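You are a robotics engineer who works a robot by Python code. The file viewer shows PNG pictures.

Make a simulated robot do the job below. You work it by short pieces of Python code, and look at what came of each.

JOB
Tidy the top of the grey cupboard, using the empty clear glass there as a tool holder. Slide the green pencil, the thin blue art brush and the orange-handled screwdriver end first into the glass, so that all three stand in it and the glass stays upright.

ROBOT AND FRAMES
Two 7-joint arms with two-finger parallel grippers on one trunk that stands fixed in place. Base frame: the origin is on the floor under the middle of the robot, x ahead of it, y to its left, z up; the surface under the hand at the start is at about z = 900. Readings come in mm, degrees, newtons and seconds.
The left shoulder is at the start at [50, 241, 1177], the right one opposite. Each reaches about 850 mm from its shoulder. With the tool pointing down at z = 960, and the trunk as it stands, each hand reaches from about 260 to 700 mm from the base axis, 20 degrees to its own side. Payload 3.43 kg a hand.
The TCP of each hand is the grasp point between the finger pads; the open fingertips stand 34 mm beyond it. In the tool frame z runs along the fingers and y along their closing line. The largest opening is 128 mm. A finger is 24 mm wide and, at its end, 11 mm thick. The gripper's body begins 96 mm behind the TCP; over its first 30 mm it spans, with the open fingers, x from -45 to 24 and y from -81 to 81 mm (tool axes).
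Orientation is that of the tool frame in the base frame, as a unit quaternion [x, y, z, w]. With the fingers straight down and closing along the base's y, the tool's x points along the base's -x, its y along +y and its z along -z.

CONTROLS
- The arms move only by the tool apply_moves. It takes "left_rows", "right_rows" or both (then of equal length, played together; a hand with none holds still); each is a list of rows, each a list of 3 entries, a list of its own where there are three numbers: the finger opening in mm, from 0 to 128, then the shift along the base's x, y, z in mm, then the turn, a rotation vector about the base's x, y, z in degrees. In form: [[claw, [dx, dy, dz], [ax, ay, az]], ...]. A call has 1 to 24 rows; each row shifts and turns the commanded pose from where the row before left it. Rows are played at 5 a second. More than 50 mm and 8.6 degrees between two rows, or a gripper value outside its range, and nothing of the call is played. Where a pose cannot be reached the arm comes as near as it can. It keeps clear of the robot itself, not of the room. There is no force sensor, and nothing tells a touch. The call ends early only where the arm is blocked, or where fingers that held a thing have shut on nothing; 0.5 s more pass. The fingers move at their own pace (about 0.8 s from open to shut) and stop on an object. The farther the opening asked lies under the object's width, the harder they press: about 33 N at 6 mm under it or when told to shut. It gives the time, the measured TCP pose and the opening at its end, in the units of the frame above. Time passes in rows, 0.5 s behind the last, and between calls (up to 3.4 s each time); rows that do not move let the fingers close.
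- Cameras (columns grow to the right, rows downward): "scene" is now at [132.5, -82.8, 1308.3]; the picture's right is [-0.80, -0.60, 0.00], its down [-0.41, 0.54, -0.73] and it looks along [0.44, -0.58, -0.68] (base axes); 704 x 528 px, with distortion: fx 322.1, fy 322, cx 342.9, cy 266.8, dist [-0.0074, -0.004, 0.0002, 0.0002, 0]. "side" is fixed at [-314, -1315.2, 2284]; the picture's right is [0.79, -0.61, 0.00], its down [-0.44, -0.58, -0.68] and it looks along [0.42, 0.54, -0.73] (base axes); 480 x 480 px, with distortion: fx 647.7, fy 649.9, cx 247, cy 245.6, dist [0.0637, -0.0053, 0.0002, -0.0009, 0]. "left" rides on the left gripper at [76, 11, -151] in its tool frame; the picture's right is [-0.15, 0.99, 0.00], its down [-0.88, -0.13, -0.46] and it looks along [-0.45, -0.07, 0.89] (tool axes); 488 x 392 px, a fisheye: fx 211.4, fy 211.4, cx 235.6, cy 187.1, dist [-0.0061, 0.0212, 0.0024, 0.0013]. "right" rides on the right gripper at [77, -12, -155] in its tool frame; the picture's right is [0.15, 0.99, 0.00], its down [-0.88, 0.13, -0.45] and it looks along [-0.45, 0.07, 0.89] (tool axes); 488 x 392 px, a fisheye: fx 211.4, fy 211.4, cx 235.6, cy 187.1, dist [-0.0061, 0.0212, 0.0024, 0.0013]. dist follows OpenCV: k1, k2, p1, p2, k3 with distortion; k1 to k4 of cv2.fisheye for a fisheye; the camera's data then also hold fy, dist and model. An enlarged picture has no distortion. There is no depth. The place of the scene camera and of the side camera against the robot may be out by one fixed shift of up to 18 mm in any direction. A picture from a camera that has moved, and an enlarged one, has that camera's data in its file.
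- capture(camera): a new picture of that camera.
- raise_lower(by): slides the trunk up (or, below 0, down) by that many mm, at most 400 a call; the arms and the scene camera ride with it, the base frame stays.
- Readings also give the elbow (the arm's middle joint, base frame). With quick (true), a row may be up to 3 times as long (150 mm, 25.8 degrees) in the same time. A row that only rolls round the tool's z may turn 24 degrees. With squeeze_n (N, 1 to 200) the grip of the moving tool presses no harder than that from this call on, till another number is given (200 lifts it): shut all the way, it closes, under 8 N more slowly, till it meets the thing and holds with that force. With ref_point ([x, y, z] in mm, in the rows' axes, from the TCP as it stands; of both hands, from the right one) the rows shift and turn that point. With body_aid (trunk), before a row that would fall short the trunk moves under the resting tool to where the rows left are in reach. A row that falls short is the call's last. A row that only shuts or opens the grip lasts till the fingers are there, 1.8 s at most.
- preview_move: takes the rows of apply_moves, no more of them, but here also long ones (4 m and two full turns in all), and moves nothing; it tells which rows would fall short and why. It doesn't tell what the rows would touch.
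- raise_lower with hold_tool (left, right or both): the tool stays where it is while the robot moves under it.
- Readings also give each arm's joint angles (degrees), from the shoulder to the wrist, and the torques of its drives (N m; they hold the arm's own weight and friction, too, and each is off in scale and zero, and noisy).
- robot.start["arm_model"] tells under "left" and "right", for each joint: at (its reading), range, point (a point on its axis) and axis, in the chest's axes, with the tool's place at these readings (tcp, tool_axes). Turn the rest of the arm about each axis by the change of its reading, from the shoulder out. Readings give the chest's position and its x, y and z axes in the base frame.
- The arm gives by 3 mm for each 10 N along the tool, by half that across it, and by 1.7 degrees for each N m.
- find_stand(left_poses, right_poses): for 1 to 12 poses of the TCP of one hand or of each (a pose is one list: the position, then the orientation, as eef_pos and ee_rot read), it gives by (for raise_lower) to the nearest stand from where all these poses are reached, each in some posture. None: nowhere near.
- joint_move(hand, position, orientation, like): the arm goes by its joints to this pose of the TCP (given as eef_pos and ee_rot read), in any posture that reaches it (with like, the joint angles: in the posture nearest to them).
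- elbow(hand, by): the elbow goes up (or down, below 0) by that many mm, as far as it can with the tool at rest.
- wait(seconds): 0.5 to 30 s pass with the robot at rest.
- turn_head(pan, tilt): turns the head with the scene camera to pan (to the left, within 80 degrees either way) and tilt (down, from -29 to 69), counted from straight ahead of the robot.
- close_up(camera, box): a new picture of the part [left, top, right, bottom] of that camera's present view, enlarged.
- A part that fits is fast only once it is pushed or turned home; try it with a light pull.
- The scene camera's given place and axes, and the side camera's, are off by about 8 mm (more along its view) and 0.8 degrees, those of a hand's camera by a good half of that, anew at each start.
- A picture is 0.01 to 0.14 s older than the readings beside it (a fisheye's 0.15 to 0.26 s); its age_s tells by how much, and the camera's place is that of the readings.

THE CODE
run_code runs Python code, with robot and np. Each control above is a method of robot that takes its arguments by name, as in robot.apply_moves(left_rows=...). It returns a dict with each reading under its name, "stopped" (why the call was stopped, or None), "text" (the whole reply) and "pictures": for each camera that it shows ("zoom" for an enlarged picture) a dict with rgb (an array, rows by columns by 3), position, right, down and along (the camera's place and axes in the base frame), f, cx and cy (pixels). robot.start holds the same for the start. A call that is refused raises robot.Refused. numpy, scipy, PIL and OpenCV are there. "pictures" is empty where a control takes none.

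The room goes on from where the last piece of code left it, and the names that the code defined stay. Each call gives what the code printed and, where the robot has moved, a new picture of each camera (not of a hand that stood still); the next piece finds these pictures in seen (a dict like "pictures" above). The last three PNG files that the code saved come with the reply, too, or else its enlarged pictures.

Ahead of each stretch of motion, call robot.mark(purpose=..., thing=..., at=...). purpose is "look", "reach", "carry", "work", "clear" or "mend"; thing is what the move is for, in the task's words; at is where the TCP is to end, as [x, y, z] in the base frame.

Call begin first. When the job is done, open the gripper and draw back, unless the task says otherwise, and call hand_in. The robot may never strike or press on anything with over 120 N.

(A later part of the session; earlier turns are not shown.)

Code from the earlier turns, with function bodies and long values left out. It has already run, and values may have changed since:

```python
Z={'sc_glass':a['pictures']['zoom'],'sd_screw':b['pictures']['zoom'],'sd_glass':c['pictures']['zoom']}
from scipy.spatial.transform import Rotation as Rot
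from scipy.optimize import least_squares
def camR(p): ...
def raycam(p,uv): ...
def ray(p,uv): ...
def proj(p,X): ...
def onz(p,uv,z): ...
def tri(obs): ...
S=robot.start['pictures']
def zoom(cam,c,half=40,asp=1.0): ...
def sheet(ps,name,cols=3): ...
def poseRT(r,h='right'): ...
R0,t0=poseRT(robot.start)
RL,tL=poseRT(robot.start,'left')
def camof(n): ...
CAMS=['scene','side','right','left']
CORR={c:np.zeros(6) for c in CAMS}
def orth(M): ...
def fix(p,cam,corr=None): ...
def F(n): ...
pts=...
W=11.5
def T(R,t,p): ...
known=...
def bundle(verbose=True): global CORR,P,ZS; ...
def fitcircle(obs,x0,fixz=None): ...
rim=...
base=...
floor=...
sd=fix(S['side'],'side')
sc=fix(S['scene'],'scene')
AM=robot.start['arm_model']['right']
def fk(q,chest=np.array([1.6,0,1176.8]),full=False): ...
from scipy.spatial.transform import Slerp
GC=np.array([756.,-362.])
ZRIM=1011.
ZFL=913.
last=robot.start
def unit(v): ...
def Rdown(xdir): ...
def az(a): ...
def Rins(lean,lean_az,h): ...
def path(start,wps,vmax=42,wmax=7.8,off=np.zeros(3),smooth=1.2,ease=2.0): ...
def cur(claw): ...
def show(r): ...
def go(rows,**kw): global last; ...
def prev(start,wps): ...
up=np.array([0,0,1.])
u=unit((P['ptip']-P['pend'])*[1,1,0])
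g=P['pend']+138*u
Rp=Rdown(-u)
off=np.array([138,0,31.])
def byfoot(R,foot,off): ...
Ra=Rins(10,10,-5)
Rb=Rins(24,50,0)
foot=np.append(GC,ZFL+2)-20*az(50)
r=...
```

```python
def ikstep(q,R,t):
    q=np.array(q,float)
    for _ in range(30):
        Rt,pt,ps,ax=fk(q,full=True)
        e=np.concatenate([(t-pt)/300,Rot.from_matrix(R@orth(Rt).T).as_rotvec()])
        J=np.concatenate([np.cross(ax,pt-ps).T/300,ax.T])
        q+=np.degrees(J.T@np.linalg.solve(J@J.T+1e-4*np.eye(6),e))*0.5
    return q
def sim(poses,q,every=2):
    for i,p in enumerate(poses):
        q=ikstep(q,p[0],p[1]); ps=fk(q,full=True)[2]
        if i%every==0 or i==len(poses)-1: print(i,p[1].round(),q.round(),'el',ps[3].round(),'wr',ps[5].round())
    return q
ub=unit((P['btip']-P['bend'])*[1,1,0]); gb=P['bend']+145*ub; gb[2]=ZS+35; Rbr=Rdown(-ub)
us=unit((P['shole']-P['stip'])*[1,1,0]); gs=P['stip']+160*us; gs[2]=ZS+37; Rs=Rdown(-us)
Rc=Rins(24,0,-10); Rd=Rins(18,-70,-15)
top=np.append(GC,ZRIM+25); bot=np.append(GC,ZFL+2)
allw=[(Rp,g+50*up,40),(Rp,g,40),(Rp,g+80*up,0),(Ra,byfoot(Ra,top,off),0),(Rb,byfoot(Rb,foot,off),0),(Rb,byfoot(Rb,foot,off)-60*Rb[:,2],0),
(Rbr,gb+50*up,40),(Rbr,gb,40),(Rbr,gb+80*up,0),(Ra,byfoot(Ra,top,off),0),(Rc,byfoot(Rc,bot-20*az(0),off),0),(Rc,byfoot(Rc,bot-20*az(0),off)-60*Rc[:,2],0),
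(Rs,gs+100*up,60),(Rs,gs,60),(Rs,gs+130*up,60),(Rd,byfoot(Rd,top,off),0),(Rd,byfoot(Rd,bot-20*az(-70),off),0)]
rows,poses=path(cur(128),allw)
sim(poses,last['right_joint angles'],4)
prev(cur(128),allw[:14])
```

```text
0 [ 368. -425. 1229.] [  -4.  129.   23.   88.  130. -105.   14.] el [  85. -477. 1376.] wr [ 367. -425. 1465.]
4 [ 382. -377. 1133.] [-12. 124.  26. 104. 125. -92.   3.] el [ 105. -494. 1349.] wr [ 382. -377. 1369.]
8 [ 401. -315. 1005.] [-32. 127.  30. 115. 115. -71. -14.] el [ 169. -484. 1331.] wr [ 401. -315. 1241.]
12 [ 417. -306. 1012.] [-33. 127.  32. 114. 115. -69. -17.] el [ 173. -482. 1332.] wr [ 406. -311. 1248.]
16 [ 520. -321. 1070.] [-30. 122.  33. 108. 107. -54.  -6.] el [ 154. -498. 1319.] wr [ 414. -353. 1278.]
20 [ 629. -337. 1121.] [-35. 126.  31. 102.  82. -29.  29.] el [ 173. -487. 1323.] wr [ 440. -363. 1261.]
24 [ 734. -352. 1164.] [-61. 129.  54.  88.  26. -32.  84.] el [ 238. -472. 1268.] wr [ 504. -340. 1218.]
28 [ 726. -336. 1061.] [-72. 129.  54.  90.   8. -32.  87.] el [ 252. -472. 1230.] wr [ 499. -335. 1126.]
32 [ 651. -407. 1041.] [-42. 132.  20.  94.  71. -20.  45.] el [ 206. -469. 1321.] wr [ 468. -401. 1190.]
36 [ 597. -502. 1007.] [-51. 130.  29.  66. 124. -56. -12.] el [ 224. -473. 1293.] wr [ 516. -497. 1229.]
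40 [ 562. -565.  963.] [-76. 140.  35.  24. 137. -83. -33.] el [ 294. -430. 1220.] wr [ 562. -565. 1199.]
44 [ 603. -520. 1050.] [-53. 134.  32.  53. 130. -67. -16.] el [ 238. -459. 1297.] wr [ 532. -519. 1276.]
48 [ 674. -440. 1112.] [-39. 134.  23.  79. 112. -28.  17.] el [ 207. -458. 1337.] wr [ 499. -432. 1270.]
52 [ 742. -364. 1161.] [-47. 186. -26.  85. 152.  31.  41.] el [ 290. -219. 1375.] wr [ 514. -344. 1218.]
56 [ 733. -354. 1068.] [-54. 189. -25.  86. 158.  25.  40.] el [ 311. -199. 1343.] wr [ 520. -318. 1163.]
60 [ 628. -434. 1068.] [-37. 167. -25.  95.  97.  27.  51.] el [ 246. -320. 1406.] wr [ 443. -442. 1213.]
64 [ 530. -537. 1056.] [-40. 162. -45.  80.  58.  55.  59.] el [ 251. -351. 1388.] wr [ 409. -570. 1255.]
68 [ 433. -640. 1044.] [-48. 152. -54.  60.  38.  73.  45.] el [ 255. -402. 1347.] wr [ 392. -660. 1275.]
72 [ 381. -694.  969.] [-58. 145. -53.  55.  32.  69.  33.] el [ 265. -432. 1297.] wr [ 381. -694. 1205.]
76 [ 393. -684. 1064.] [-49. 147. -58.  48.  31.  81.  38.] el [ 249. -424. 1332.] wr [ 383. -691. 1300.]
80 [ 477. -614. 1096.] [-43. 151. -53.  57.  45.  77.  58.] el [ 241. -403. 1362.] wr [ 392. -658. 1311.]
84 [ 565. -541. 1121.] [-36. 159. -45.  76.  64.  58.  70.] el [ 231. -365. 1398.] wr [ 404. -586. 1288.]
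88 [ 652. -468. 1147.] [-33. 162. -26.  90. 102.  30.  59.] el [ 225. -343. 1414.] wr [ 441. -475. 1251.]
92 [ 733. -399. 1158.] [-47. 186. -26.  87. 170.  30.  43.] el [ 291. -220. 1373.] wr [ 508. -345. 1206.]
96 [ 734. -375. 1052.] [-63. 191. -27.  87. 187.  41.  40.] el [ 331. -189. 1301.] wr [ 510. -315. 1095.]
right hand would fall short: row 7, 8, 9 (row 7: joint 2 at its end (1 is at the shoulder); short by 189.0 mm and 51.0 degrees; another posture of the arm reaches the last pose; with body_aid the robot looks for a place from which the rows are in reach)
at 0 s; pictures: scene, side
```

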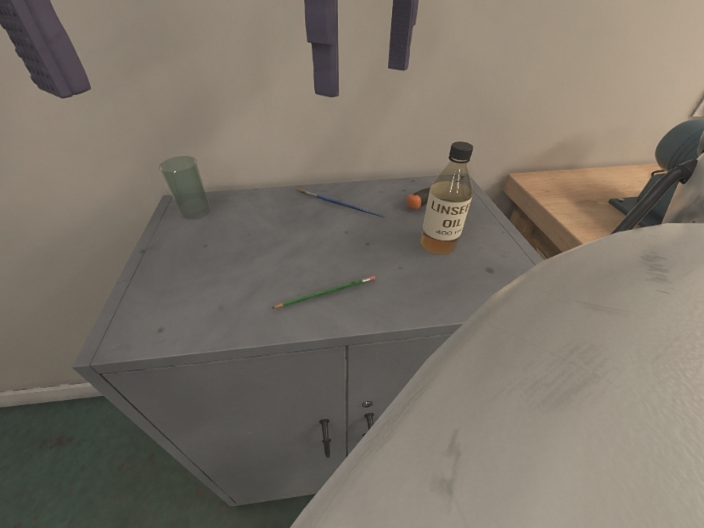

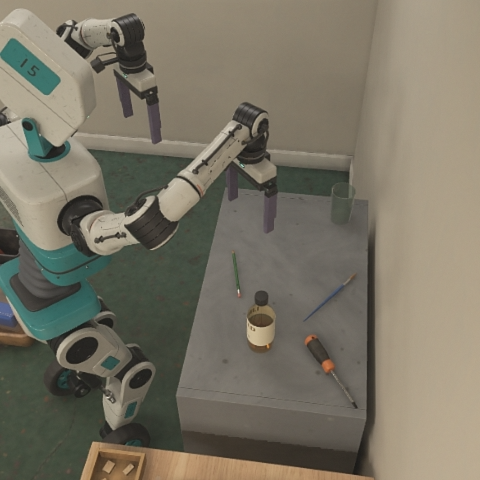

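```python
for h in (-15,-25,-35):
    Ra=Rins(8,h+20,h); Rb=Rins(24,h+65,h); Rc=Rins(24,h+15,h); Rd=Rins(18,h-70,h)
    tb=byfoot(Rb,bot-20*az(h+65),off); tc=byfoot(Rc,bot-20*az(h+15),off)
    o2=np.array([160,0,21.])
    allw=[(Rp,g,40),(Rp,g+80*up,0),(Ra,byfoot(Ra,top,off),0),(Rb,tb,0),(Rb,tb-60*Rb[:,2]+20*up,0),
    (Rbr,gb+50*up,40),(Rbr,gb,40),(Rbr,gb+60*up,0),(Ra,byfoot(Ra,top,off),0),(Rc,tc,0),(Rc,tc-60*Rc[:,2]+20*up,0),
    (Rs,gs+100*up,60),(Rs,gs,60),(Rs,gs+130*up,60),(Rd,byfoot(Rd,top,o2),0),(Rd,byfoot(Rd,bot-20*az(h-70),o2),0)]
    print(h); prev(cur(128),allw)
    if h==-25: sim(path(cur(128),allw)[1],last['right_joint angles'],4)
```

```text
-15
right hand would fall short: row 4, 6, 7, 8 (row 4: joint 1, 2 at its end (1 is at the shoulder); short by 27.0 mm and 4.0 degrees; another posture of the arm reaches the last pose; with body_aid the robot looks for a place from which the rows are in reach)
-25
right hand would fall short: row 4, 5, 6, 7, 8, 10, 16 (row 4: joint 1, 2 at its end (1 is at the shoulder); short by 88.0 mm and 12.0 degrees; another posture of the arm reaches the last pose; with body_aid the robot looks for a place from which the rows are in reach)
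0 [ 368. -425. 1229.] [  -4.  129.   23.   88.  130. -105.   14.] el [  85. -477. 1376.] wr [ 367. -425. 1465.]
4 [ 382. -377. 1114.] [-12. 123.  24. 107. 123. -89.   4.] el [ 107. -498. 1342.] wr [ 382. -377. 1350.]
8 [ 401. -315.  967.] [-37. 127.  28. 116. 111. -65. -12.] el [ 182. -484. 1321.] wr [ 401. -315. 1203.]
12 [ 440. -309. 1032.] [-30. 126.  32. 113. 113. -67. -12.] el [ 164. -485. 1334.] wr [ 403. -317. 1265.]
16 [ 536. -322. 1078.] [-28. 126.  30. 111.  95. -49.  14.] el [ 157. -485. 1338.] wr [ 405. -328. 1274.]
20 [ 633. -335. 1123.] [-37. 132.  33. 107.  57. -42.  64.] el [ 196. -463. 1340.] wr [ 436. -306. 1250.]
24 [ 728. -348. 1165.] [-56. 144.  44.  89.  29. -56. 101.] el [ 273. -414. 1309.] wr [ 513. -262. 1212.]
28 [ 743. -322. 1065.] [-68. 154.  40.  82.  23. -62. 103.] el [ 321. -367. 1267.] wr [ 532. -224. 1108.]
32 [ 669. -365. 1056.] [-53. 140.  36.  98.  44. -52.  82.] el [ 257. -432. 1311.] wr [ 480. -284. 1173.]
36 [ 614. -467. 1020.] [-49. 129.  34.  80.  99. -51.  18.] el [ 218. -474. 1298.] wr [ 506. -426. 1225.]
40 [ 565. -559.  971.] [-73. 137.  43.  32. 126. -81. -27.] el [ 281. -444. 1230.] wr [ 558. -557. 1207.]
44 [ 588. -535. 1021.] [-60. 132.  41.  49. 121. -73. -14.] el [ 248. -463. 1271.] wr [ 541. -526. 1252.]
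48 [ 654. -458. 1086.] [-44. 132.  32.  80.  94. -43.  32.] el [ 213. -465. 1319.] wr [ 504. -415. 1263.]
52 [ 720. -382. 1150.] [-49. 144.  34.  87.  42. -46.  98.] el [ 257. -414. 1333.] wr [ 514. -298. 1228.]
56 [ 759. -354. 1085.] [-63. 153.  37.  76.  40. -48. 105.] el [ 309. -372. 1292.] wr [ 557. -260. 1164.]
60 [ 677. -375. 1090.] [-46. 140.  30.  96.  48. -42.  86.] el [ 238. -434. 1333.] wr [ 481. -311. 1206.]
64 [ 585. -473. 1074.] [-22. 124.   8.  96. 102. -29.  -1.] el [ 136. -497. 1332.] wr [ 422. -464. 1244.]
68 [ 494. -572. 1058.] [-16. 110.  11.  78. 117. -64. -59.] el [ 101. -532. 1275.] wr [ 396. -588. 1272.]
72 [ 403. -670. 1040.] [ -27.  112.   12.   56.  119.  -85. -101.] el [ 125. -526. 1277.] wr [ 385. -677. 1276.]
76 [ 381. -694.  972.] [ -36.  110.   12.   54.  118.  -79. -109.] el [ 133. -531. 1253.] wr [ 381. -694. 1208.]
80 [ 413. -668. 1079.] [ -28.  115.   15.   50.  124.  -89. -101.] el [ 133. -520. 1287.] wr [ 382. -686. 1312.]
84 [ 492. -602. 1106.] [-18. 109.  17.  65. 127. -72. -69.] el [ 102. -532. 1273.] wr [ 379. -643. 1309.]
88 [ 572. -536. 1134.] [-11. 108.  12.  85. 118. -41. -30.] el [  90. -535. 1269.] wr [ 389. -561. 1282.]
92 [ 652. -470. 1162.] [-28. 159. -19.  97. 136.  22.  25.] el [ 204. -358. 1421.] wr [ 432. -443. 1245.]
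96 [ 726. -406. 1176.] [-47. 190. -25.  88. 197.  30.  27.] el [ 290. -194. 1371.] wr [ 511. -314. 1206.]
100 [ 735. -383. 1069.] [-63. 195. -26.  84. 210.  39.  26.] el [ 329. -172. 1298.] wr [ 522. -283. 1096.]
-35
right hand would fall short: row 3, 4, 5, 6, 7, 8, 9, 10, 11, 16 (row 3: joint 1, 2 at its end (1 is at the shoulder); short by 17.0 mm and 5.0 degrees; another posture of the arm reaches the last pose; with body_aid the robot looks for a place from which the rows are in reach)
at 0 s; pictures: scene, side
```

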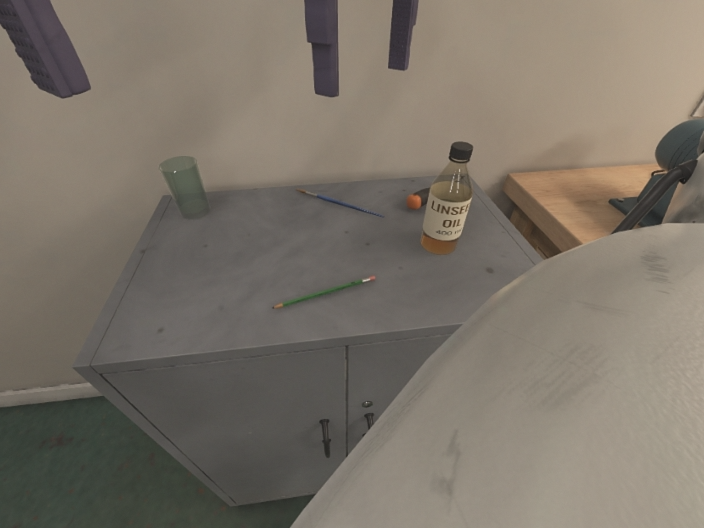

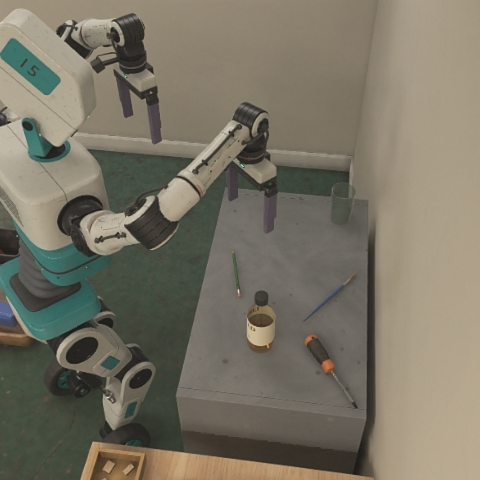

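```python
lo,hi=np.array(AM['range']).T
def ik(R,t,q0,elz=None):
    def r(q):
        Rt,pt,ps,ax=fk(q,full=True)
        e=[pt-t,300*Rot.from_matrix(R@orth(Rt).T).as_rotvec(),0.01*(q-q0)]
        if elz is not None: e.append([0.2*(ps[3][2]-elz)])
        return np.concatenate(e)
    s=least_squares(r,np.clip(q0,lo+1,hi-1),bounds=(lo,hi)); return s.x,np.linalg.norm(s.fun[:6])
qs=np.array(last['right_joint angles'])
for elz in (1220,1270,1320):
    q,e=ik(Rp,g+90*up,np.array([140,53,-140,114,115,-70,-15.]),elz); print(elz,q,round(e,2))
    for a in np.linspace(0,1,7):
        Rt,pt,ps,ax=fk(qs+(q-qs)*a,full=True); print('  ',pt.round(),(Rt[:,2]*100).round(),'el',ps[3].round(),'wr',ps[5].round())
print(robot.find_stand(right_poses=[list(gb)+list(Rot.from_matrix(Rbr).as_quat())])['text'])
```

```text
1220 [107.6  65.1 -94.9 113.4 101.2 -97.2 -10.4] 0.0
   [ 369. -426. 1228.] [  -0.    0. -100.] el [  86. -477. 1376.] wr [ 369. -426. 1464.]
   [ 330. -488. 1184.] [  4.  10. -99.] el [  35. -513. 1326.] wr [ 321. -511. 1418.]
   [ 318. -498. 1118.] [  5.  22. -97.] el [  19. -538. 1262.] wr [ 307. -550. 1348.]
   [ 335. -463. 1060.] [  2.  31. -95.] el [  41. -550. 1206.] wr [ 331. -536. 1285.]
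   [ 364. -402. 1027.] [ -3.  31. -95.] el [  89. -550. 1175.] wr [ 371. -476. 1251.]
   [ 389. -342. 1019.] [ -5.  21. -98.] el [ 147. -537. 1180.] wr [ 400. -391. 1249.]
   [ 405. -304. 1026.] [   0.    0. -100.] el [ 194. -514. 1220.] wr [ 405. -304. 1262.]
1270 [ 129.    62.  -121.1  113.4  107.6  -87.2  -13. ] 0.0
   [ 369. -426. 1228.] [  -0.    0. -100.] el [  86. -477. 1376.] wr [ 369. -426. 1464.]
   [ 329. -492. 1179.] [  7.  13. -99.] el [  27. -515. 1321.] wr [ 313. -524. 1412.]
   [ 323. -493. 1105.] [  9.  30. -95.] el [  13. -540. 1251.] wr [ 303. -563. 1330.]
   [ 349. -441. 1048.] [  5.  41. -91.] el [  45. -551. 1195.] wr [ 337. -537. 1263.]
   [ 380. -367. 1022.] [ -2.  40. -91.] el [ 101. -548. 1178.] wr [ 384. -462. 1237.]
   [ 397. -311. 1017.] [ -5.  26. -96.] el [ 156. -532. 1206.] wr [ 408. -373. 1245.]
   [ 405. -304. 1026.] [   0.    0. -100.] el [ 183. -507. 1270.] wr [ 405. -304. 1262.]
1320 [ 144.2   55.1 -141.3  113.4  114.9  -77.2  -16.9] 0.0
   [ 369. -426. 1228.] [  -0.    0. -100.] el [  86. -477. 1376.] wr [ 369. -426. 1464.]
   [ 330. -492. 1171.] [  9.  18. -98.] el [  23. -519. 1313.] wr [ 310. -536. 1402.]
   [ 335. -479. 1091.] [ 12.  39. -92.] el [  16. -544. 1236.] wr [ 308. -569. 1307.]
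   [ 370. -404. 1037.] [  6.  51. -86.] el [  61. -552. 1184.] wr [ 355. -525. 1240.]
   [ 396. -318. 1019.] [ -3.  49. -87.] el [ 126. -543. 1184.] wr [ 403. -433. 1225.]
   [ 403. -274. 1015.] [ -6.  30. -95.] el [ 174. -520. 1237.] wr [ 418. -345. 1239.]
   [ 405. -304. 1026.] [  -0.    0. -100.] el [ 174. -488. 1320.] wr [ 405. -304. 1262.]
by: None
at 0 s; pictures: scene, side
```

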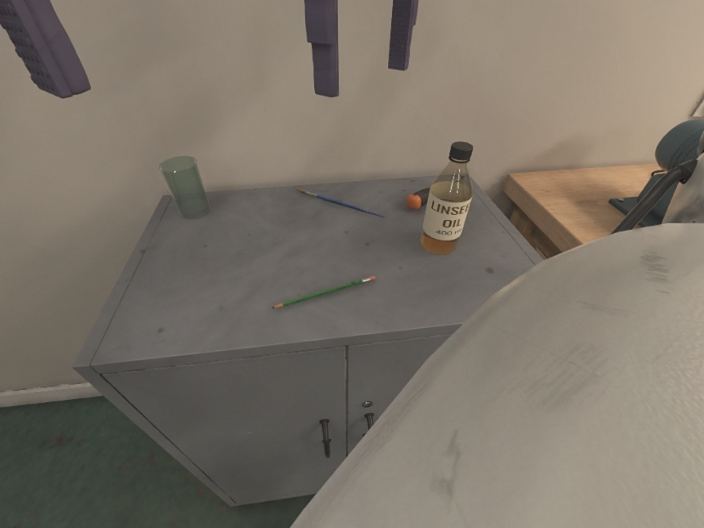

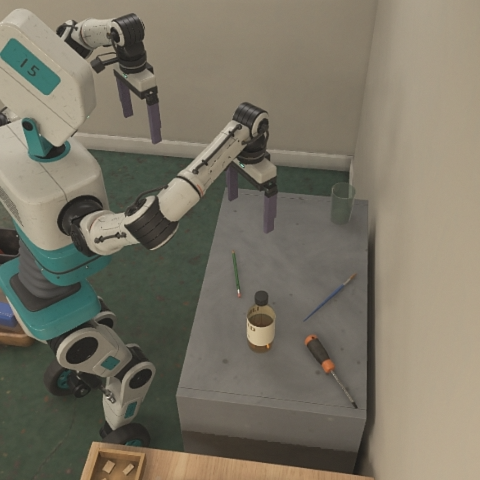

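```python
def tilt(R,a): return R@Rot.from_euler('y',a,degrees=True).as_matrix()
print(tilt(Rbr,-15)[:,2]*100)
def plan(h,tl,la=(45,0,-70),gl=138):
    Ra=Rins(10,h+10,h); Rb=Rins(24,h+la[0],h); Rd=Rins(18,h+la[2],h)
    tb=byfoot(Rb,bot-20*az(h+la[0]),off)
    Rg=tilt(Rbr,-tl); gp=P['bend']+gl*ub; gp[2]=ZS+1+12*np.sin(np.radians(tl)); gb=gp-34*Rg[:,2]
    ob=Rg.T@(P['bend']-gb)
    Ra2=tilt(Rins(18,h+la[1],h),-tl); Rc=tilt(Rins(25,h+la[1],h),-tl); tc=byfoot(Rc,bot-20*az(h+la[1]),ob)
    o2=np.array([160,0,21.])
    return [(Rp,g,40),(Rp,g+80*up,0),(Ra,byfoot(Ra,top,off),0),(Rb,tb,0),(Rb,tb-60*Rb[:,2]+30*up,0),
    (Rg,gb+50*up,40),(Rg,gb,40),(Rg,gb+60*up,0),(Ra2,byfoot(Ra2,top,ob),0),(Rc,tc,0),(Rc,tc-60*Rc[:,2]+30*up,0),
    (Rs,gs+100*up,60),(Rs,gs,60),(Rs,gs+130*up,60),(Rd,byfoot(Rd,top,o2),0),(Rd,byfoot(Rd,bot-20*az(h+la[2]),o2),0)]
for h in (-15,-10,-5,0,10):
    for tl in (8,13,20):
        print(h,tl,end=' '); prev(cur(128),plan(h,tl))
```

```text
[ 25.6   3.8 -96.6]
-15 8 right hand would fall short: row 4 (row 4: joint 1, 2 at its end (1 is at the shoulder); short by 12.0 mm and 1.0 degrees; another posture of the arm reaches the last pose; with body_aid the robot looks for a place from which the rows are in reach)
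-15 13 right hand would fall short: row 4, 10 (row 4: joint 1, 2 at its end (1 is at the shoulder); short by 12.0 mm and 1.0 degrees; another posture of the arm reaches the last pose; with body_aid the robot looks for a place from which the rows are in reach)
-15 20 right hand would fall short: row 4, 10 (row 4: joint 1, 2 at its end (1 is at the shoulder); short by 12.0 mm and 1.0 degrees; another posture of the arm reaches the last pose; with body_aid the robot looks for a place from which the rows are in reach)
-10 8 every row is in reach
-10 13 every row is in reach
-10 20 right hand would fall short: row 10 (row 10: joint 1, 2 at its end (1 is at the shoulder); short by 21.0 mm and 1.0 degrees; another posture of the arm reaches the last pose; with body_aid the robot looks for a place from which the rows are in reach)
-5 8 every row is in reach
-5 13 every row is in reach
-5 20 right hand would fall short: row 10 (row 10: joint 1, 2 at its end (1 is at the shoulder); short by 7.0 mm and 0.0 degrees; another posture of the arm reaches the last pose; with body_aid the robot looks for a place from which the rows are in reach)
0 8 every row is in reach
0 13 every row is in reach
0 20 every row is in reach
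10 8 every row is in reach
10 13 every row is in reach
10 20 every row is in reach
at 0 s; pictures: scene, side
```

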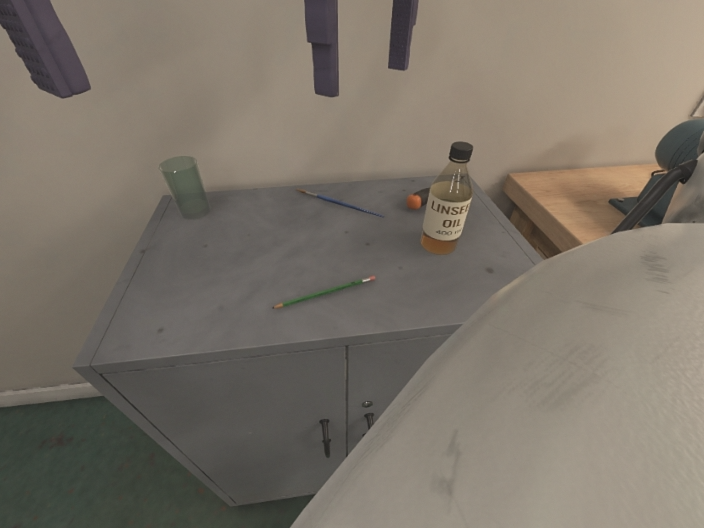

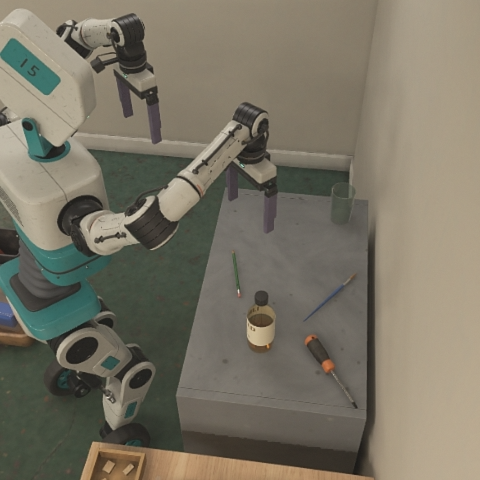

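```python
robot.mark(purpose='reach',thing='green pencil',at=g.round().tolist())
rows,poses=path(cur(128),[(Rp,g+65*up,32),(Rp,g+30*up,32)])
print(len(rows)); go(rows)
R1,t1=poseRT(last); print('aim',g+30*up)
def zat(cam,X,half=36,base=None):
    p=base or robot.capture(camera=cam)['pictures'][cam]
    uv=proj(fix(p,cam),X)[0]
    return zoom(cam,uv,half,4/3 if cam=='scene' else 1)
```

```text
11
stopped None t 2.6 pos [404.0, -304.7, 965.8] rot [-0.492, 0.871, 0.0, -0.001] grip 33.4 
 q [-38.8, 128.7, 29.7, 115.4, 111.6, -64.7, -16.1] elbow [189.5, -476.9, 1321.8] chest [1.6, -0.0, 1176.8] 
 tq [10.51, 4.52, 4.72, -1.21, -0.15, -0.08, 0.11]
aim [ 404.7 -303.8  965.6]
at 3 s; pictures: scene, right, side
```

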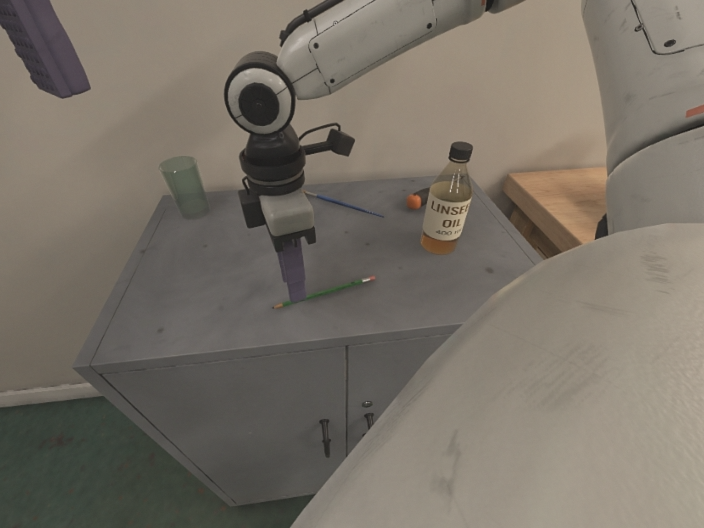

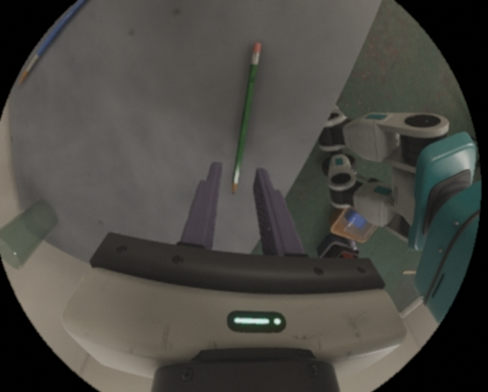

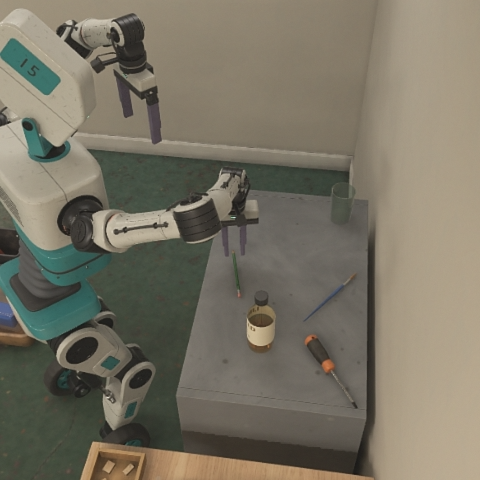

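```python
Z['r1_tip']=zoom('right',(238,178),36); Z['r1_end']=zoom('right',(255,60),36); Z['r1_spots']=zoom('right',(155,36),36)
Z['sc_f1']=zoom('scene',(300,290),44,4/3); Z['sd_f1']=zoom('side',(236,260),40)
sheet([Z['r1_tip'],Z['r1_end'],Z['r1_spots']],'a.png'); sheet([Z['sc_f1']],'b.png'); sheet([Z['sd_f1']],'c.png')
for n,ks in [('r1_tip',['ptip']),('r1_end',['pend','pferr']),('r1_spots',['spot1','spot2']),('sc_f1',['ptip']),('sd_f1',['ptip'])]:
    print(n,proj(F(n),[P[k] for k in ks]).round(1).tolist())
hw=last['right_grip_width']/2
cor=np.array([[W,hw,34],[-W,hw,34],[W,-hw,34],[-W,-hw,34]])
for n in ['r1_tip','sc_f1','sd_f1']: print(n,proj(F(n),cor@R1.T+t1).round(1).tolist())
```

```text
r1_tip [[216.4, 359.6]]
r1_end [[256.1, 148.6], [231.8, 295.7]]
r1_spots [[156.1, 233.1], [345.1, 146.4]]
sc_f1 [[189.2, 369.9]]
sd_f1 [[222.8, 177.4]]
r1_tip [[373.0, 181.0], [344.4, 317.8], [147.9, 149.4], [130.0, 288.9]]
sc_f1 [[378.9, 291.6], [289.0, 317.9], [342.2, 202.7], [256.0, 226.7]]
sd_f1 [[195.8, 216.4], [191.3, 180.4], [267.3, 210.5], [262.3, 174.6]]
at 3 s; pictures: a.png, b.png, c.png
```

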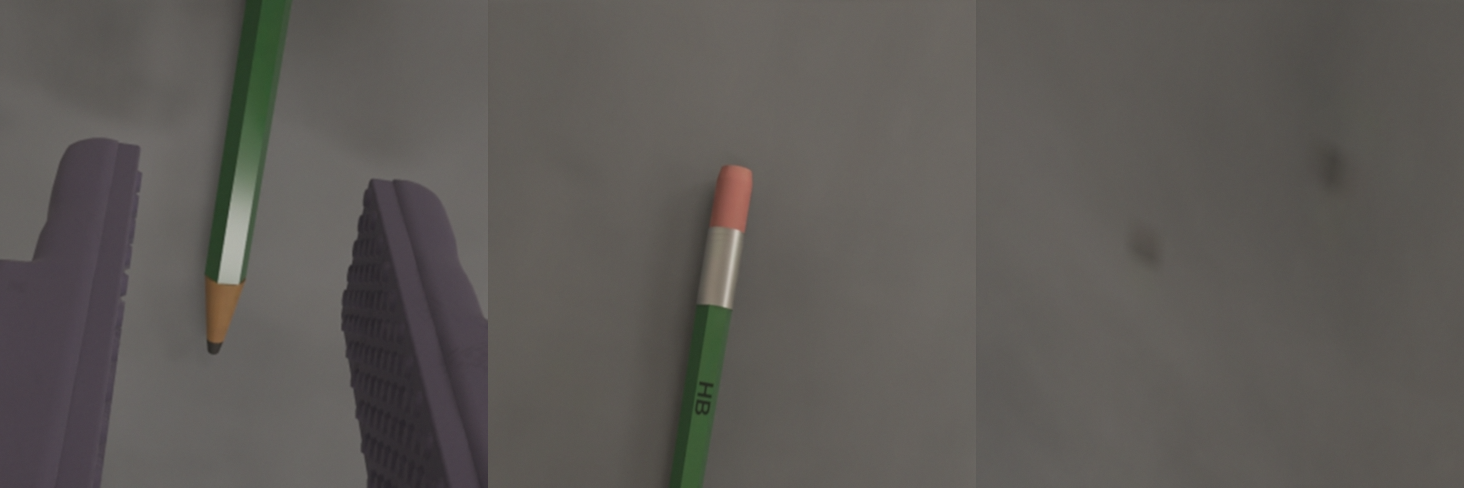

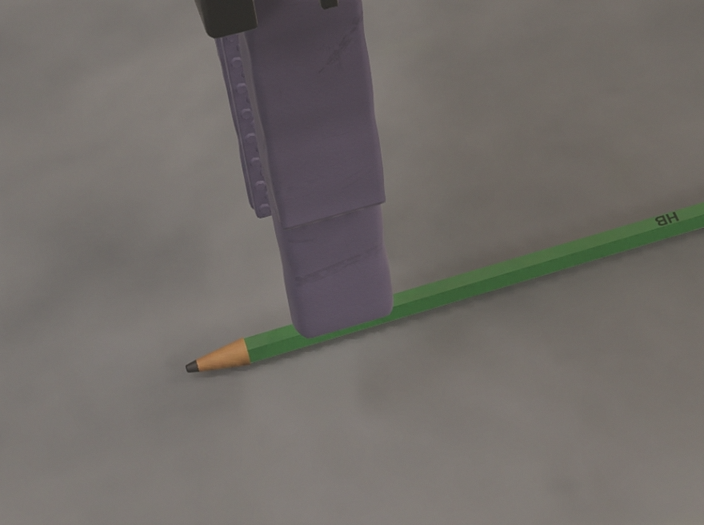

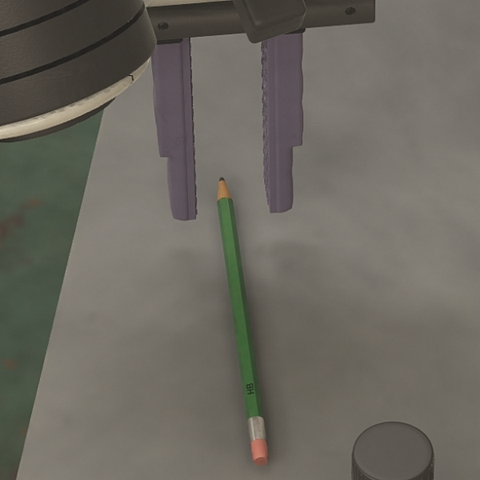

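```python
pts['ptip'].append(('r1_tip',(213.5,352))); pts['pend'].append(('r1_end',(736.5-488,168))); pts['pferr'].append(('r1_end',(714-488,308)))
pts['spot1'].append(('r1_spots',(1145-976,247))); pts['spot2'].append(('r1_spots',(1331-976,168)))
h_=hw+.6
known+=[('r1_tip',(372,178),T(R1,t1,(W,h_,34))),('r1_tip',(140,146),T(R1,t1,(W,-h_,34))),('sc_f1',(257,219),T(R1,t1,(-W,-h_,34))),
('sd_f1',(196,219),T(R1,t1,(W,h_,34))),('sd_f1',(270,212.5),T(R1,t1,(W,-h_,34)))]
bundle()
print(np.linalg.norm(onz(F('r1_tip'),(205,276),904)-onz(F('r1_tip'),(247,281),904)))
```

```text
res ptip r1_tip 1.8
  res bend l0_a 2.7
  res spot2 l0_a 3.2
  res spot4 l0_a 2.1
  known r0_fR 1.1
  known sd_f1 1.1
  known sd_f1 1.0
scene [-5.62, 7.7, 18.14, -0.44, -0.51, 0.15]
side [-3.91, 6.02, 19.48, 0.14, -0.22, 0.06]
right [-2.41, -5.29, -6.9, -0.03, -0.0, 0.12]
left [3.23, -1.78, -2.7, -0.2, -0.81, 0.19]
surface 898.84 +- 1.23
ptip [ 423.7 -271.2  902.4] [0.7 0.8 1.5]
pend [ 333.9 -420.8  902.8] [0.7 0.6 1.3]
pferr [ 346.1 -400.7  904. ] [0.6 0.5 1.3]
btip [ 640.3 -552.7  905.2] [1.4 1.1 1.5]
bend [ 418.6 -585.9  900.3] [0.9 0.9 1.4]
bferr [ 583.2 -561.3  904.5] [1.2 1.  1.5]
stip [ 351.1 -850.8  905.8] [1.4 1.4 1.6]
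sneck [ 369.1 -745.   914. ] [1.2 1.2 1.6]
shole [ 388.2 -654.8  930.2] [1.  1.  1.3]
cap [ 288.3 -569.8 1090.1] [0.7 0.8 0.9]
spot1 [ 450.3 -497.4  898.9] [0.8 0.7 1.2]
spot2 [ 395.8 -491.5  898.9] [0.8 0.7 1.2]
spot3 [ 346.  -723.1  898.9] [1.2 1.2 1.3]
spot4 [ 444.9 -763.1  898.9] [1.2 1.3 1.3]
spot5 [ 439.7 -709.2  898.8] [1.2 1.2 1.3]
spotG [ 881.9 -355.1  898.7] [2.  1.5 1.3]
spotS [ 352.8 -881.7  898.7] [1.4 1.6 1.3]
7.448231481510916
at 3 s; pictures: none, as the robot has not moved
```

```python
u=unit((P['ptip']-P['pend'])*[1,1,0]); g=P['pend']+137*u; g[2]=933.8; Rp=Rdown(-u); print(g)
robot.mark(purpose='reach',thing='green pencil',at=g.round().tolist())
rows,poses=path(cur(32),[(Rp,g,24,0.6)])
rows+=[[0,[0,0,0],[0,0,0]]]
go(rows,squeeze_n=20)
Z['r2']=zoom('right',(238,170),36); Z['sc_f2']=zoom('scene',(300,290),44,4/3); Z['sd_f2']=zoom('side',(236,262),40)
```

```text
[ 404.4 -303.4  933.8]
stopped None t 5.0 pos [404.1, -301.8, 933.8] rot [-0.493, 0.87, 0.001, 0.0] grip 6.5 
 q [-43.4, 129.7, 28.8, 115.3, 108.7, -60.0, -14.8] elbow [203.2, -474.6, 1313.7] chest [1.4, 0.2, 1176.8] 
 tq [9.18, 4.2, 4.08, -1.58, -0.42, -0.12, 0.13]
at 5 s; pictures: scene, right, side, 054_zoom.png, 055_zoom.png, 056_zoom.png
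```

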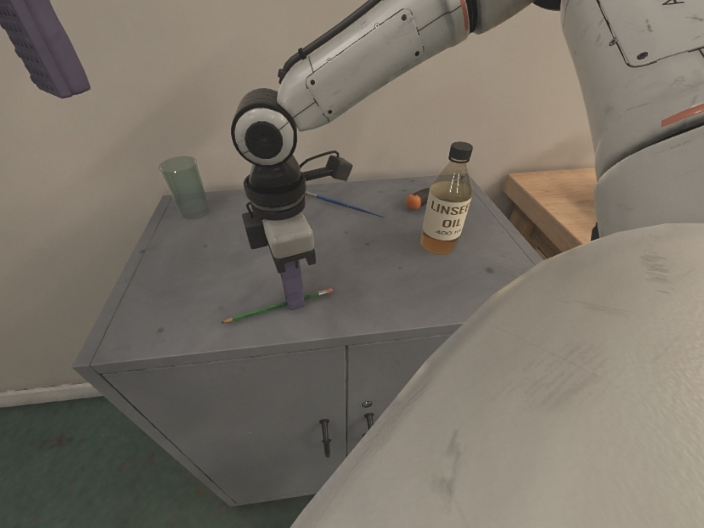

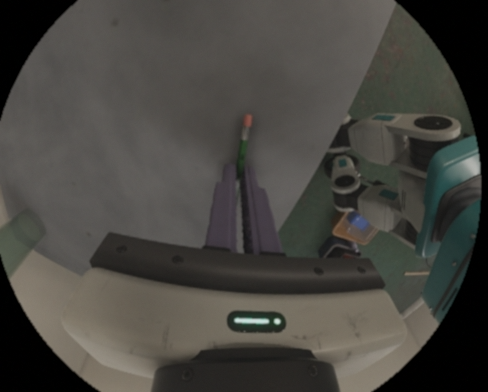

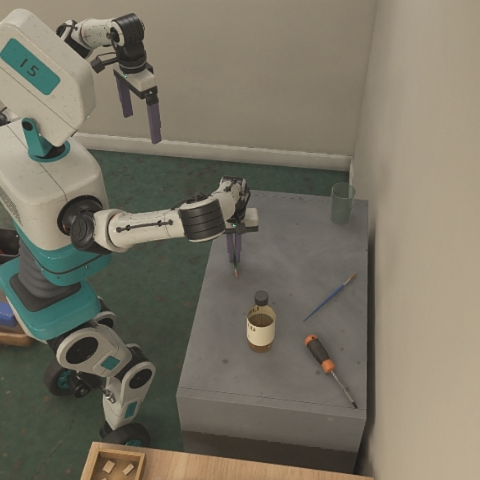

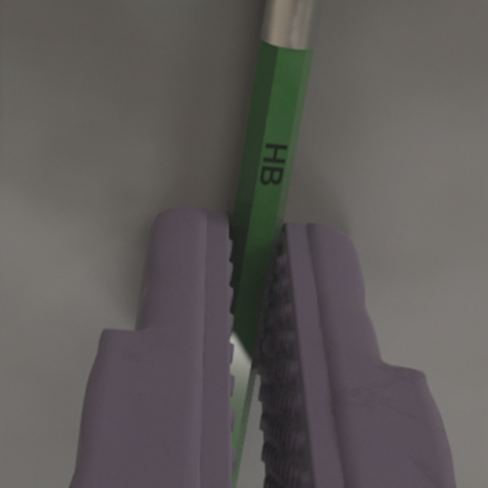

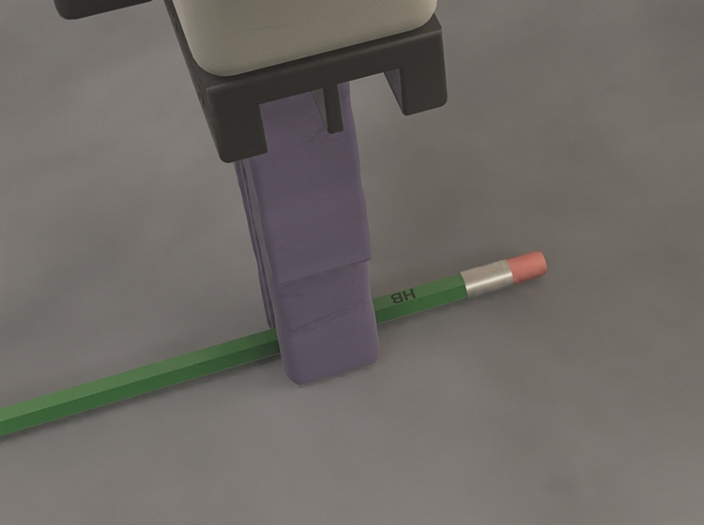

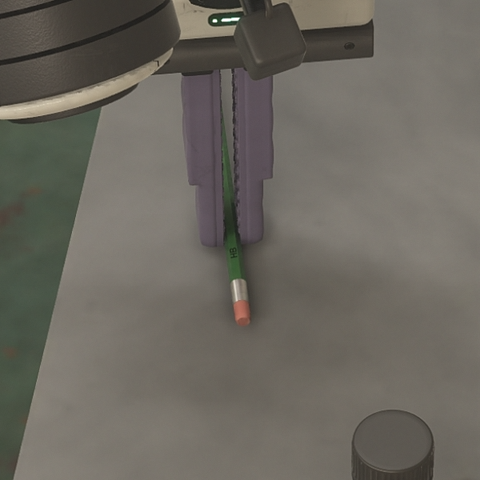

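```python
Z['sc_p3']=zoom('scene',(278,305),46,4/3); Z['r3_end']=zoom('right',(246,138),36); Z['sc_g3']=robot.close_up(camera='scene',box=[140,140,260,230])['pictures']['zoom']
for n in ['sc_g3','sc_glass']: print({k:np.round(v,4).tolist() for k,v in Z[n].items() if k!='rgb'})
```

```text
{'position': [132.2, -82.6, 1308.4], 'right': [-0.7983, -0.6022, -0.0001], 'down': [-0.4101, 0.5437, -0.7323], 'along': [0.4411, -0.5845, -0.681], 'f': 1862.7, 'cx': 1181.9, 'cy': 737.7, 'age_s': 0.03}
{'position': [132.5, -82.8, 1308.3], 'right': [-0.7981, -0.6026, 0.0], 'down': [-0.4105, 0.5437, -0.7321], 'along': [0.4411, -0.5842, -0.6812], 'f': 1862.7, 'cx': 1181.9, 'cy': 737.7, 'age_s': 0.022}
at 5 s; pictures: 058_zoom.png, 059_zoom.png, 060_zoom.png
```

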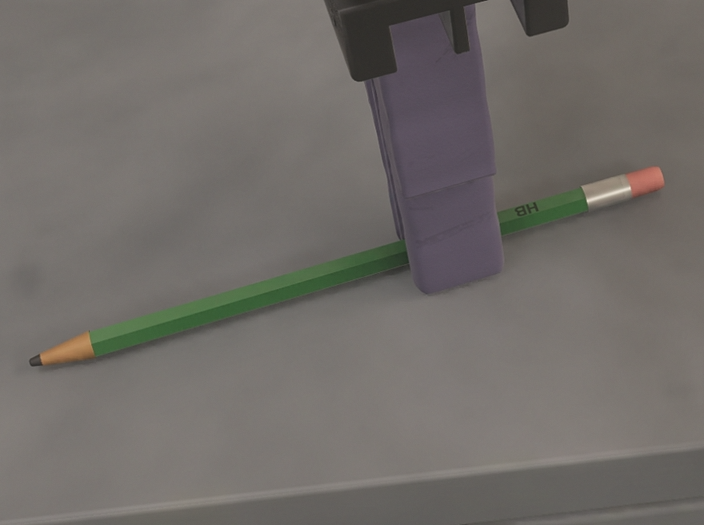

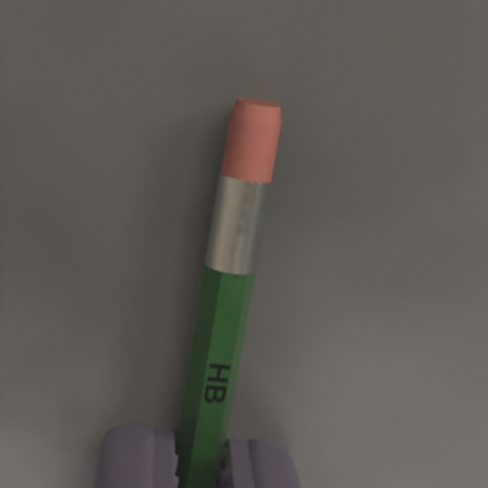

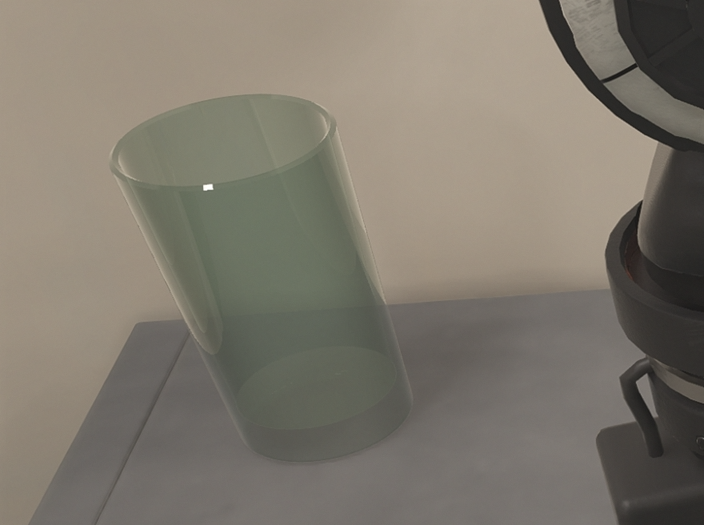

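```python
pe,e=tri([(F('sc_p3'),(662,176)),(F('r3_end'),(258.5,102)),(F('sd_f2'),(243,320))]); print(pe,e)
pt_=onz(F('sc_p3'),(29.5,362),pe[2]); print(pt_,np.linalg.norm(pt_-pe))
u=unit((pt_-pe)*[1,1,0]); g=pe+137*u; g[2]=934.2; Rp=Rdown(-u); print(g,u*100)
Rn,tn=poseRT(last)
robot.mark(purpose='mend',thing='green pencil',at=g.round().tolist())
rows,poses=path(cur(26),[(Rn,tn+8*up+10*u,26,.5),(Rp,g+8*up-10*u,26),(Rp,g,26,.5)],smooth=.5)
rows=[[26,[0,0,0],[0,0,0]]]+rows
go(rows)
Z['r4']=zoom('right',(238,170),36); Z['sc_p4']=zoom('scene',(278,305),46,4/3)
```

```text
[ 372.2 -355.8  904. ] [0.5 0.7 0.4]
[ 463.4 -205.4  904. ] 175.83985607918046
[ 443.2 -238.7  934.2] [51.9 85.5  0. ]
stopped None t 7.1 pos [444.1, -239.3, 933.4] rot [-0.489, 0.872, 0.0, 0.002] grip 26.4 
 q [-53.6, 140.6, 39.8, 107.3, 112.0, -60.2, -9.1] elbow [258.9, -427.7, 1311.3] chest [1.5, 0.1, 1177.3] 
 tq [12.86, 1.74, 5.28, -1.49, -0.03, -0.12, 0.01]
at 7 s; pictures: scene, right, side, 062_zoom.png, 063_zoom.png
```

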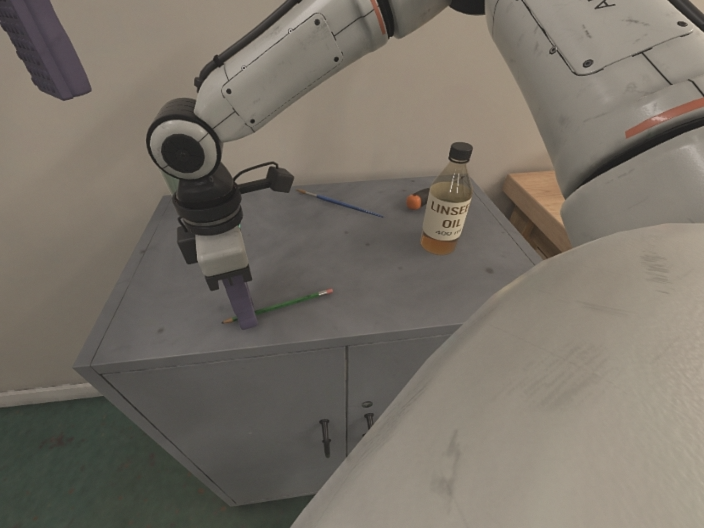

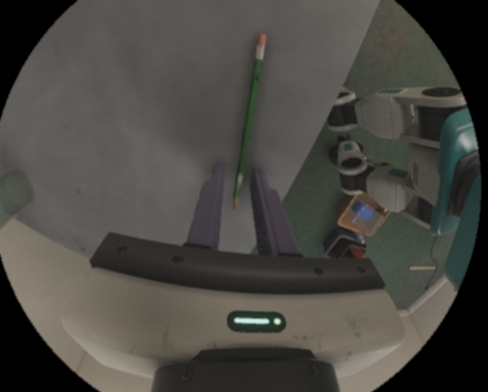

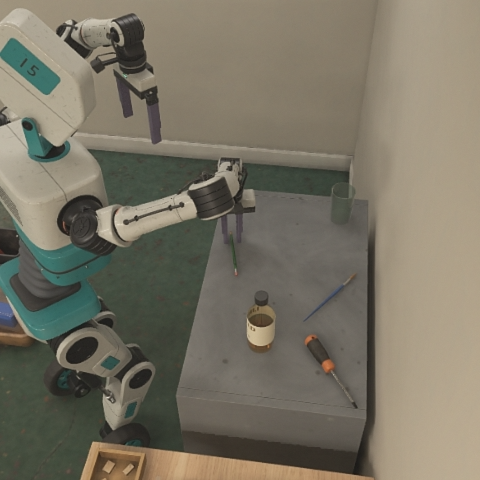

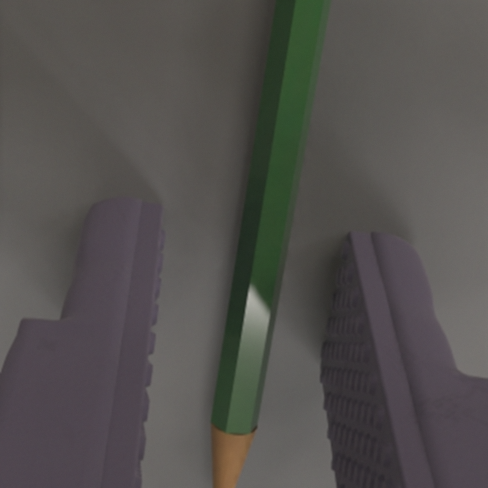

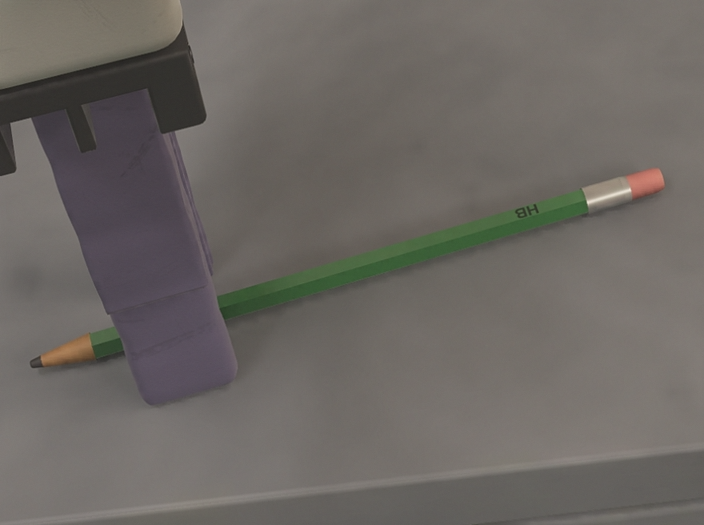

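```python
robot.mark(purpose='reach',thing='green pencil',at=g.round().tolist())
go([[0,[0,0,0],[0,0,0]]],squeeze_n=20)
Z['r5_end']=zoom('right',(260,55),36); Z['sc_p5']=zoom('scene',(278,305),46,4/3)
def glassfit():
    rim=[(F('sc_glass'),uv) for uv in [(110,162),(338,122),(255,93),(208,189),(140,184),(310,158),(170,107)]]+[(F('sd_glass'),uv) for uv in [(187,148),(337,160),(257,105),(266,205),(210,188),(318,127)]]
    floor=[(F('sc_glass'),uv) for uv in [(335,346),(290,430),(398,375),(236,402),(270,361)]]+[(F('sd_glass'),uv) for uv in [(237,258),(205,268)]]
    return fitcircle(rim,[800,-370,1015,35])[0],fitcircle(floor,[800,-370,915,28])[0]
a_,b_=glassfit(); print(a_,b_)
GC=a_[:2]; ZRIM=a_[2]; ZFL=b_[2]+1
```

```text
stopped None t 9.0 pos [444.2, -239.3, 933.4] rot [-0.489, 0.872, 0.001, 0.001] grip 6.7 
 q [-53.5, 140.5, 39.8, 107.3, 112.0, -60.2, -9.1] elbow [258.9, -427.7, 1311.3] chest [1.6, -0.0, 1177.2] 
 tq [12.24, 2.31, 4.71, -1.37, -0.1, -0.11, 0.07]
[ 756.9 -360.9 1009.8   35.9] [ 760.6 -361.3  911.6   28.7]
at 9 s; pictures: scene, right, side, 066_zoom.png, 067_zoom.png
```

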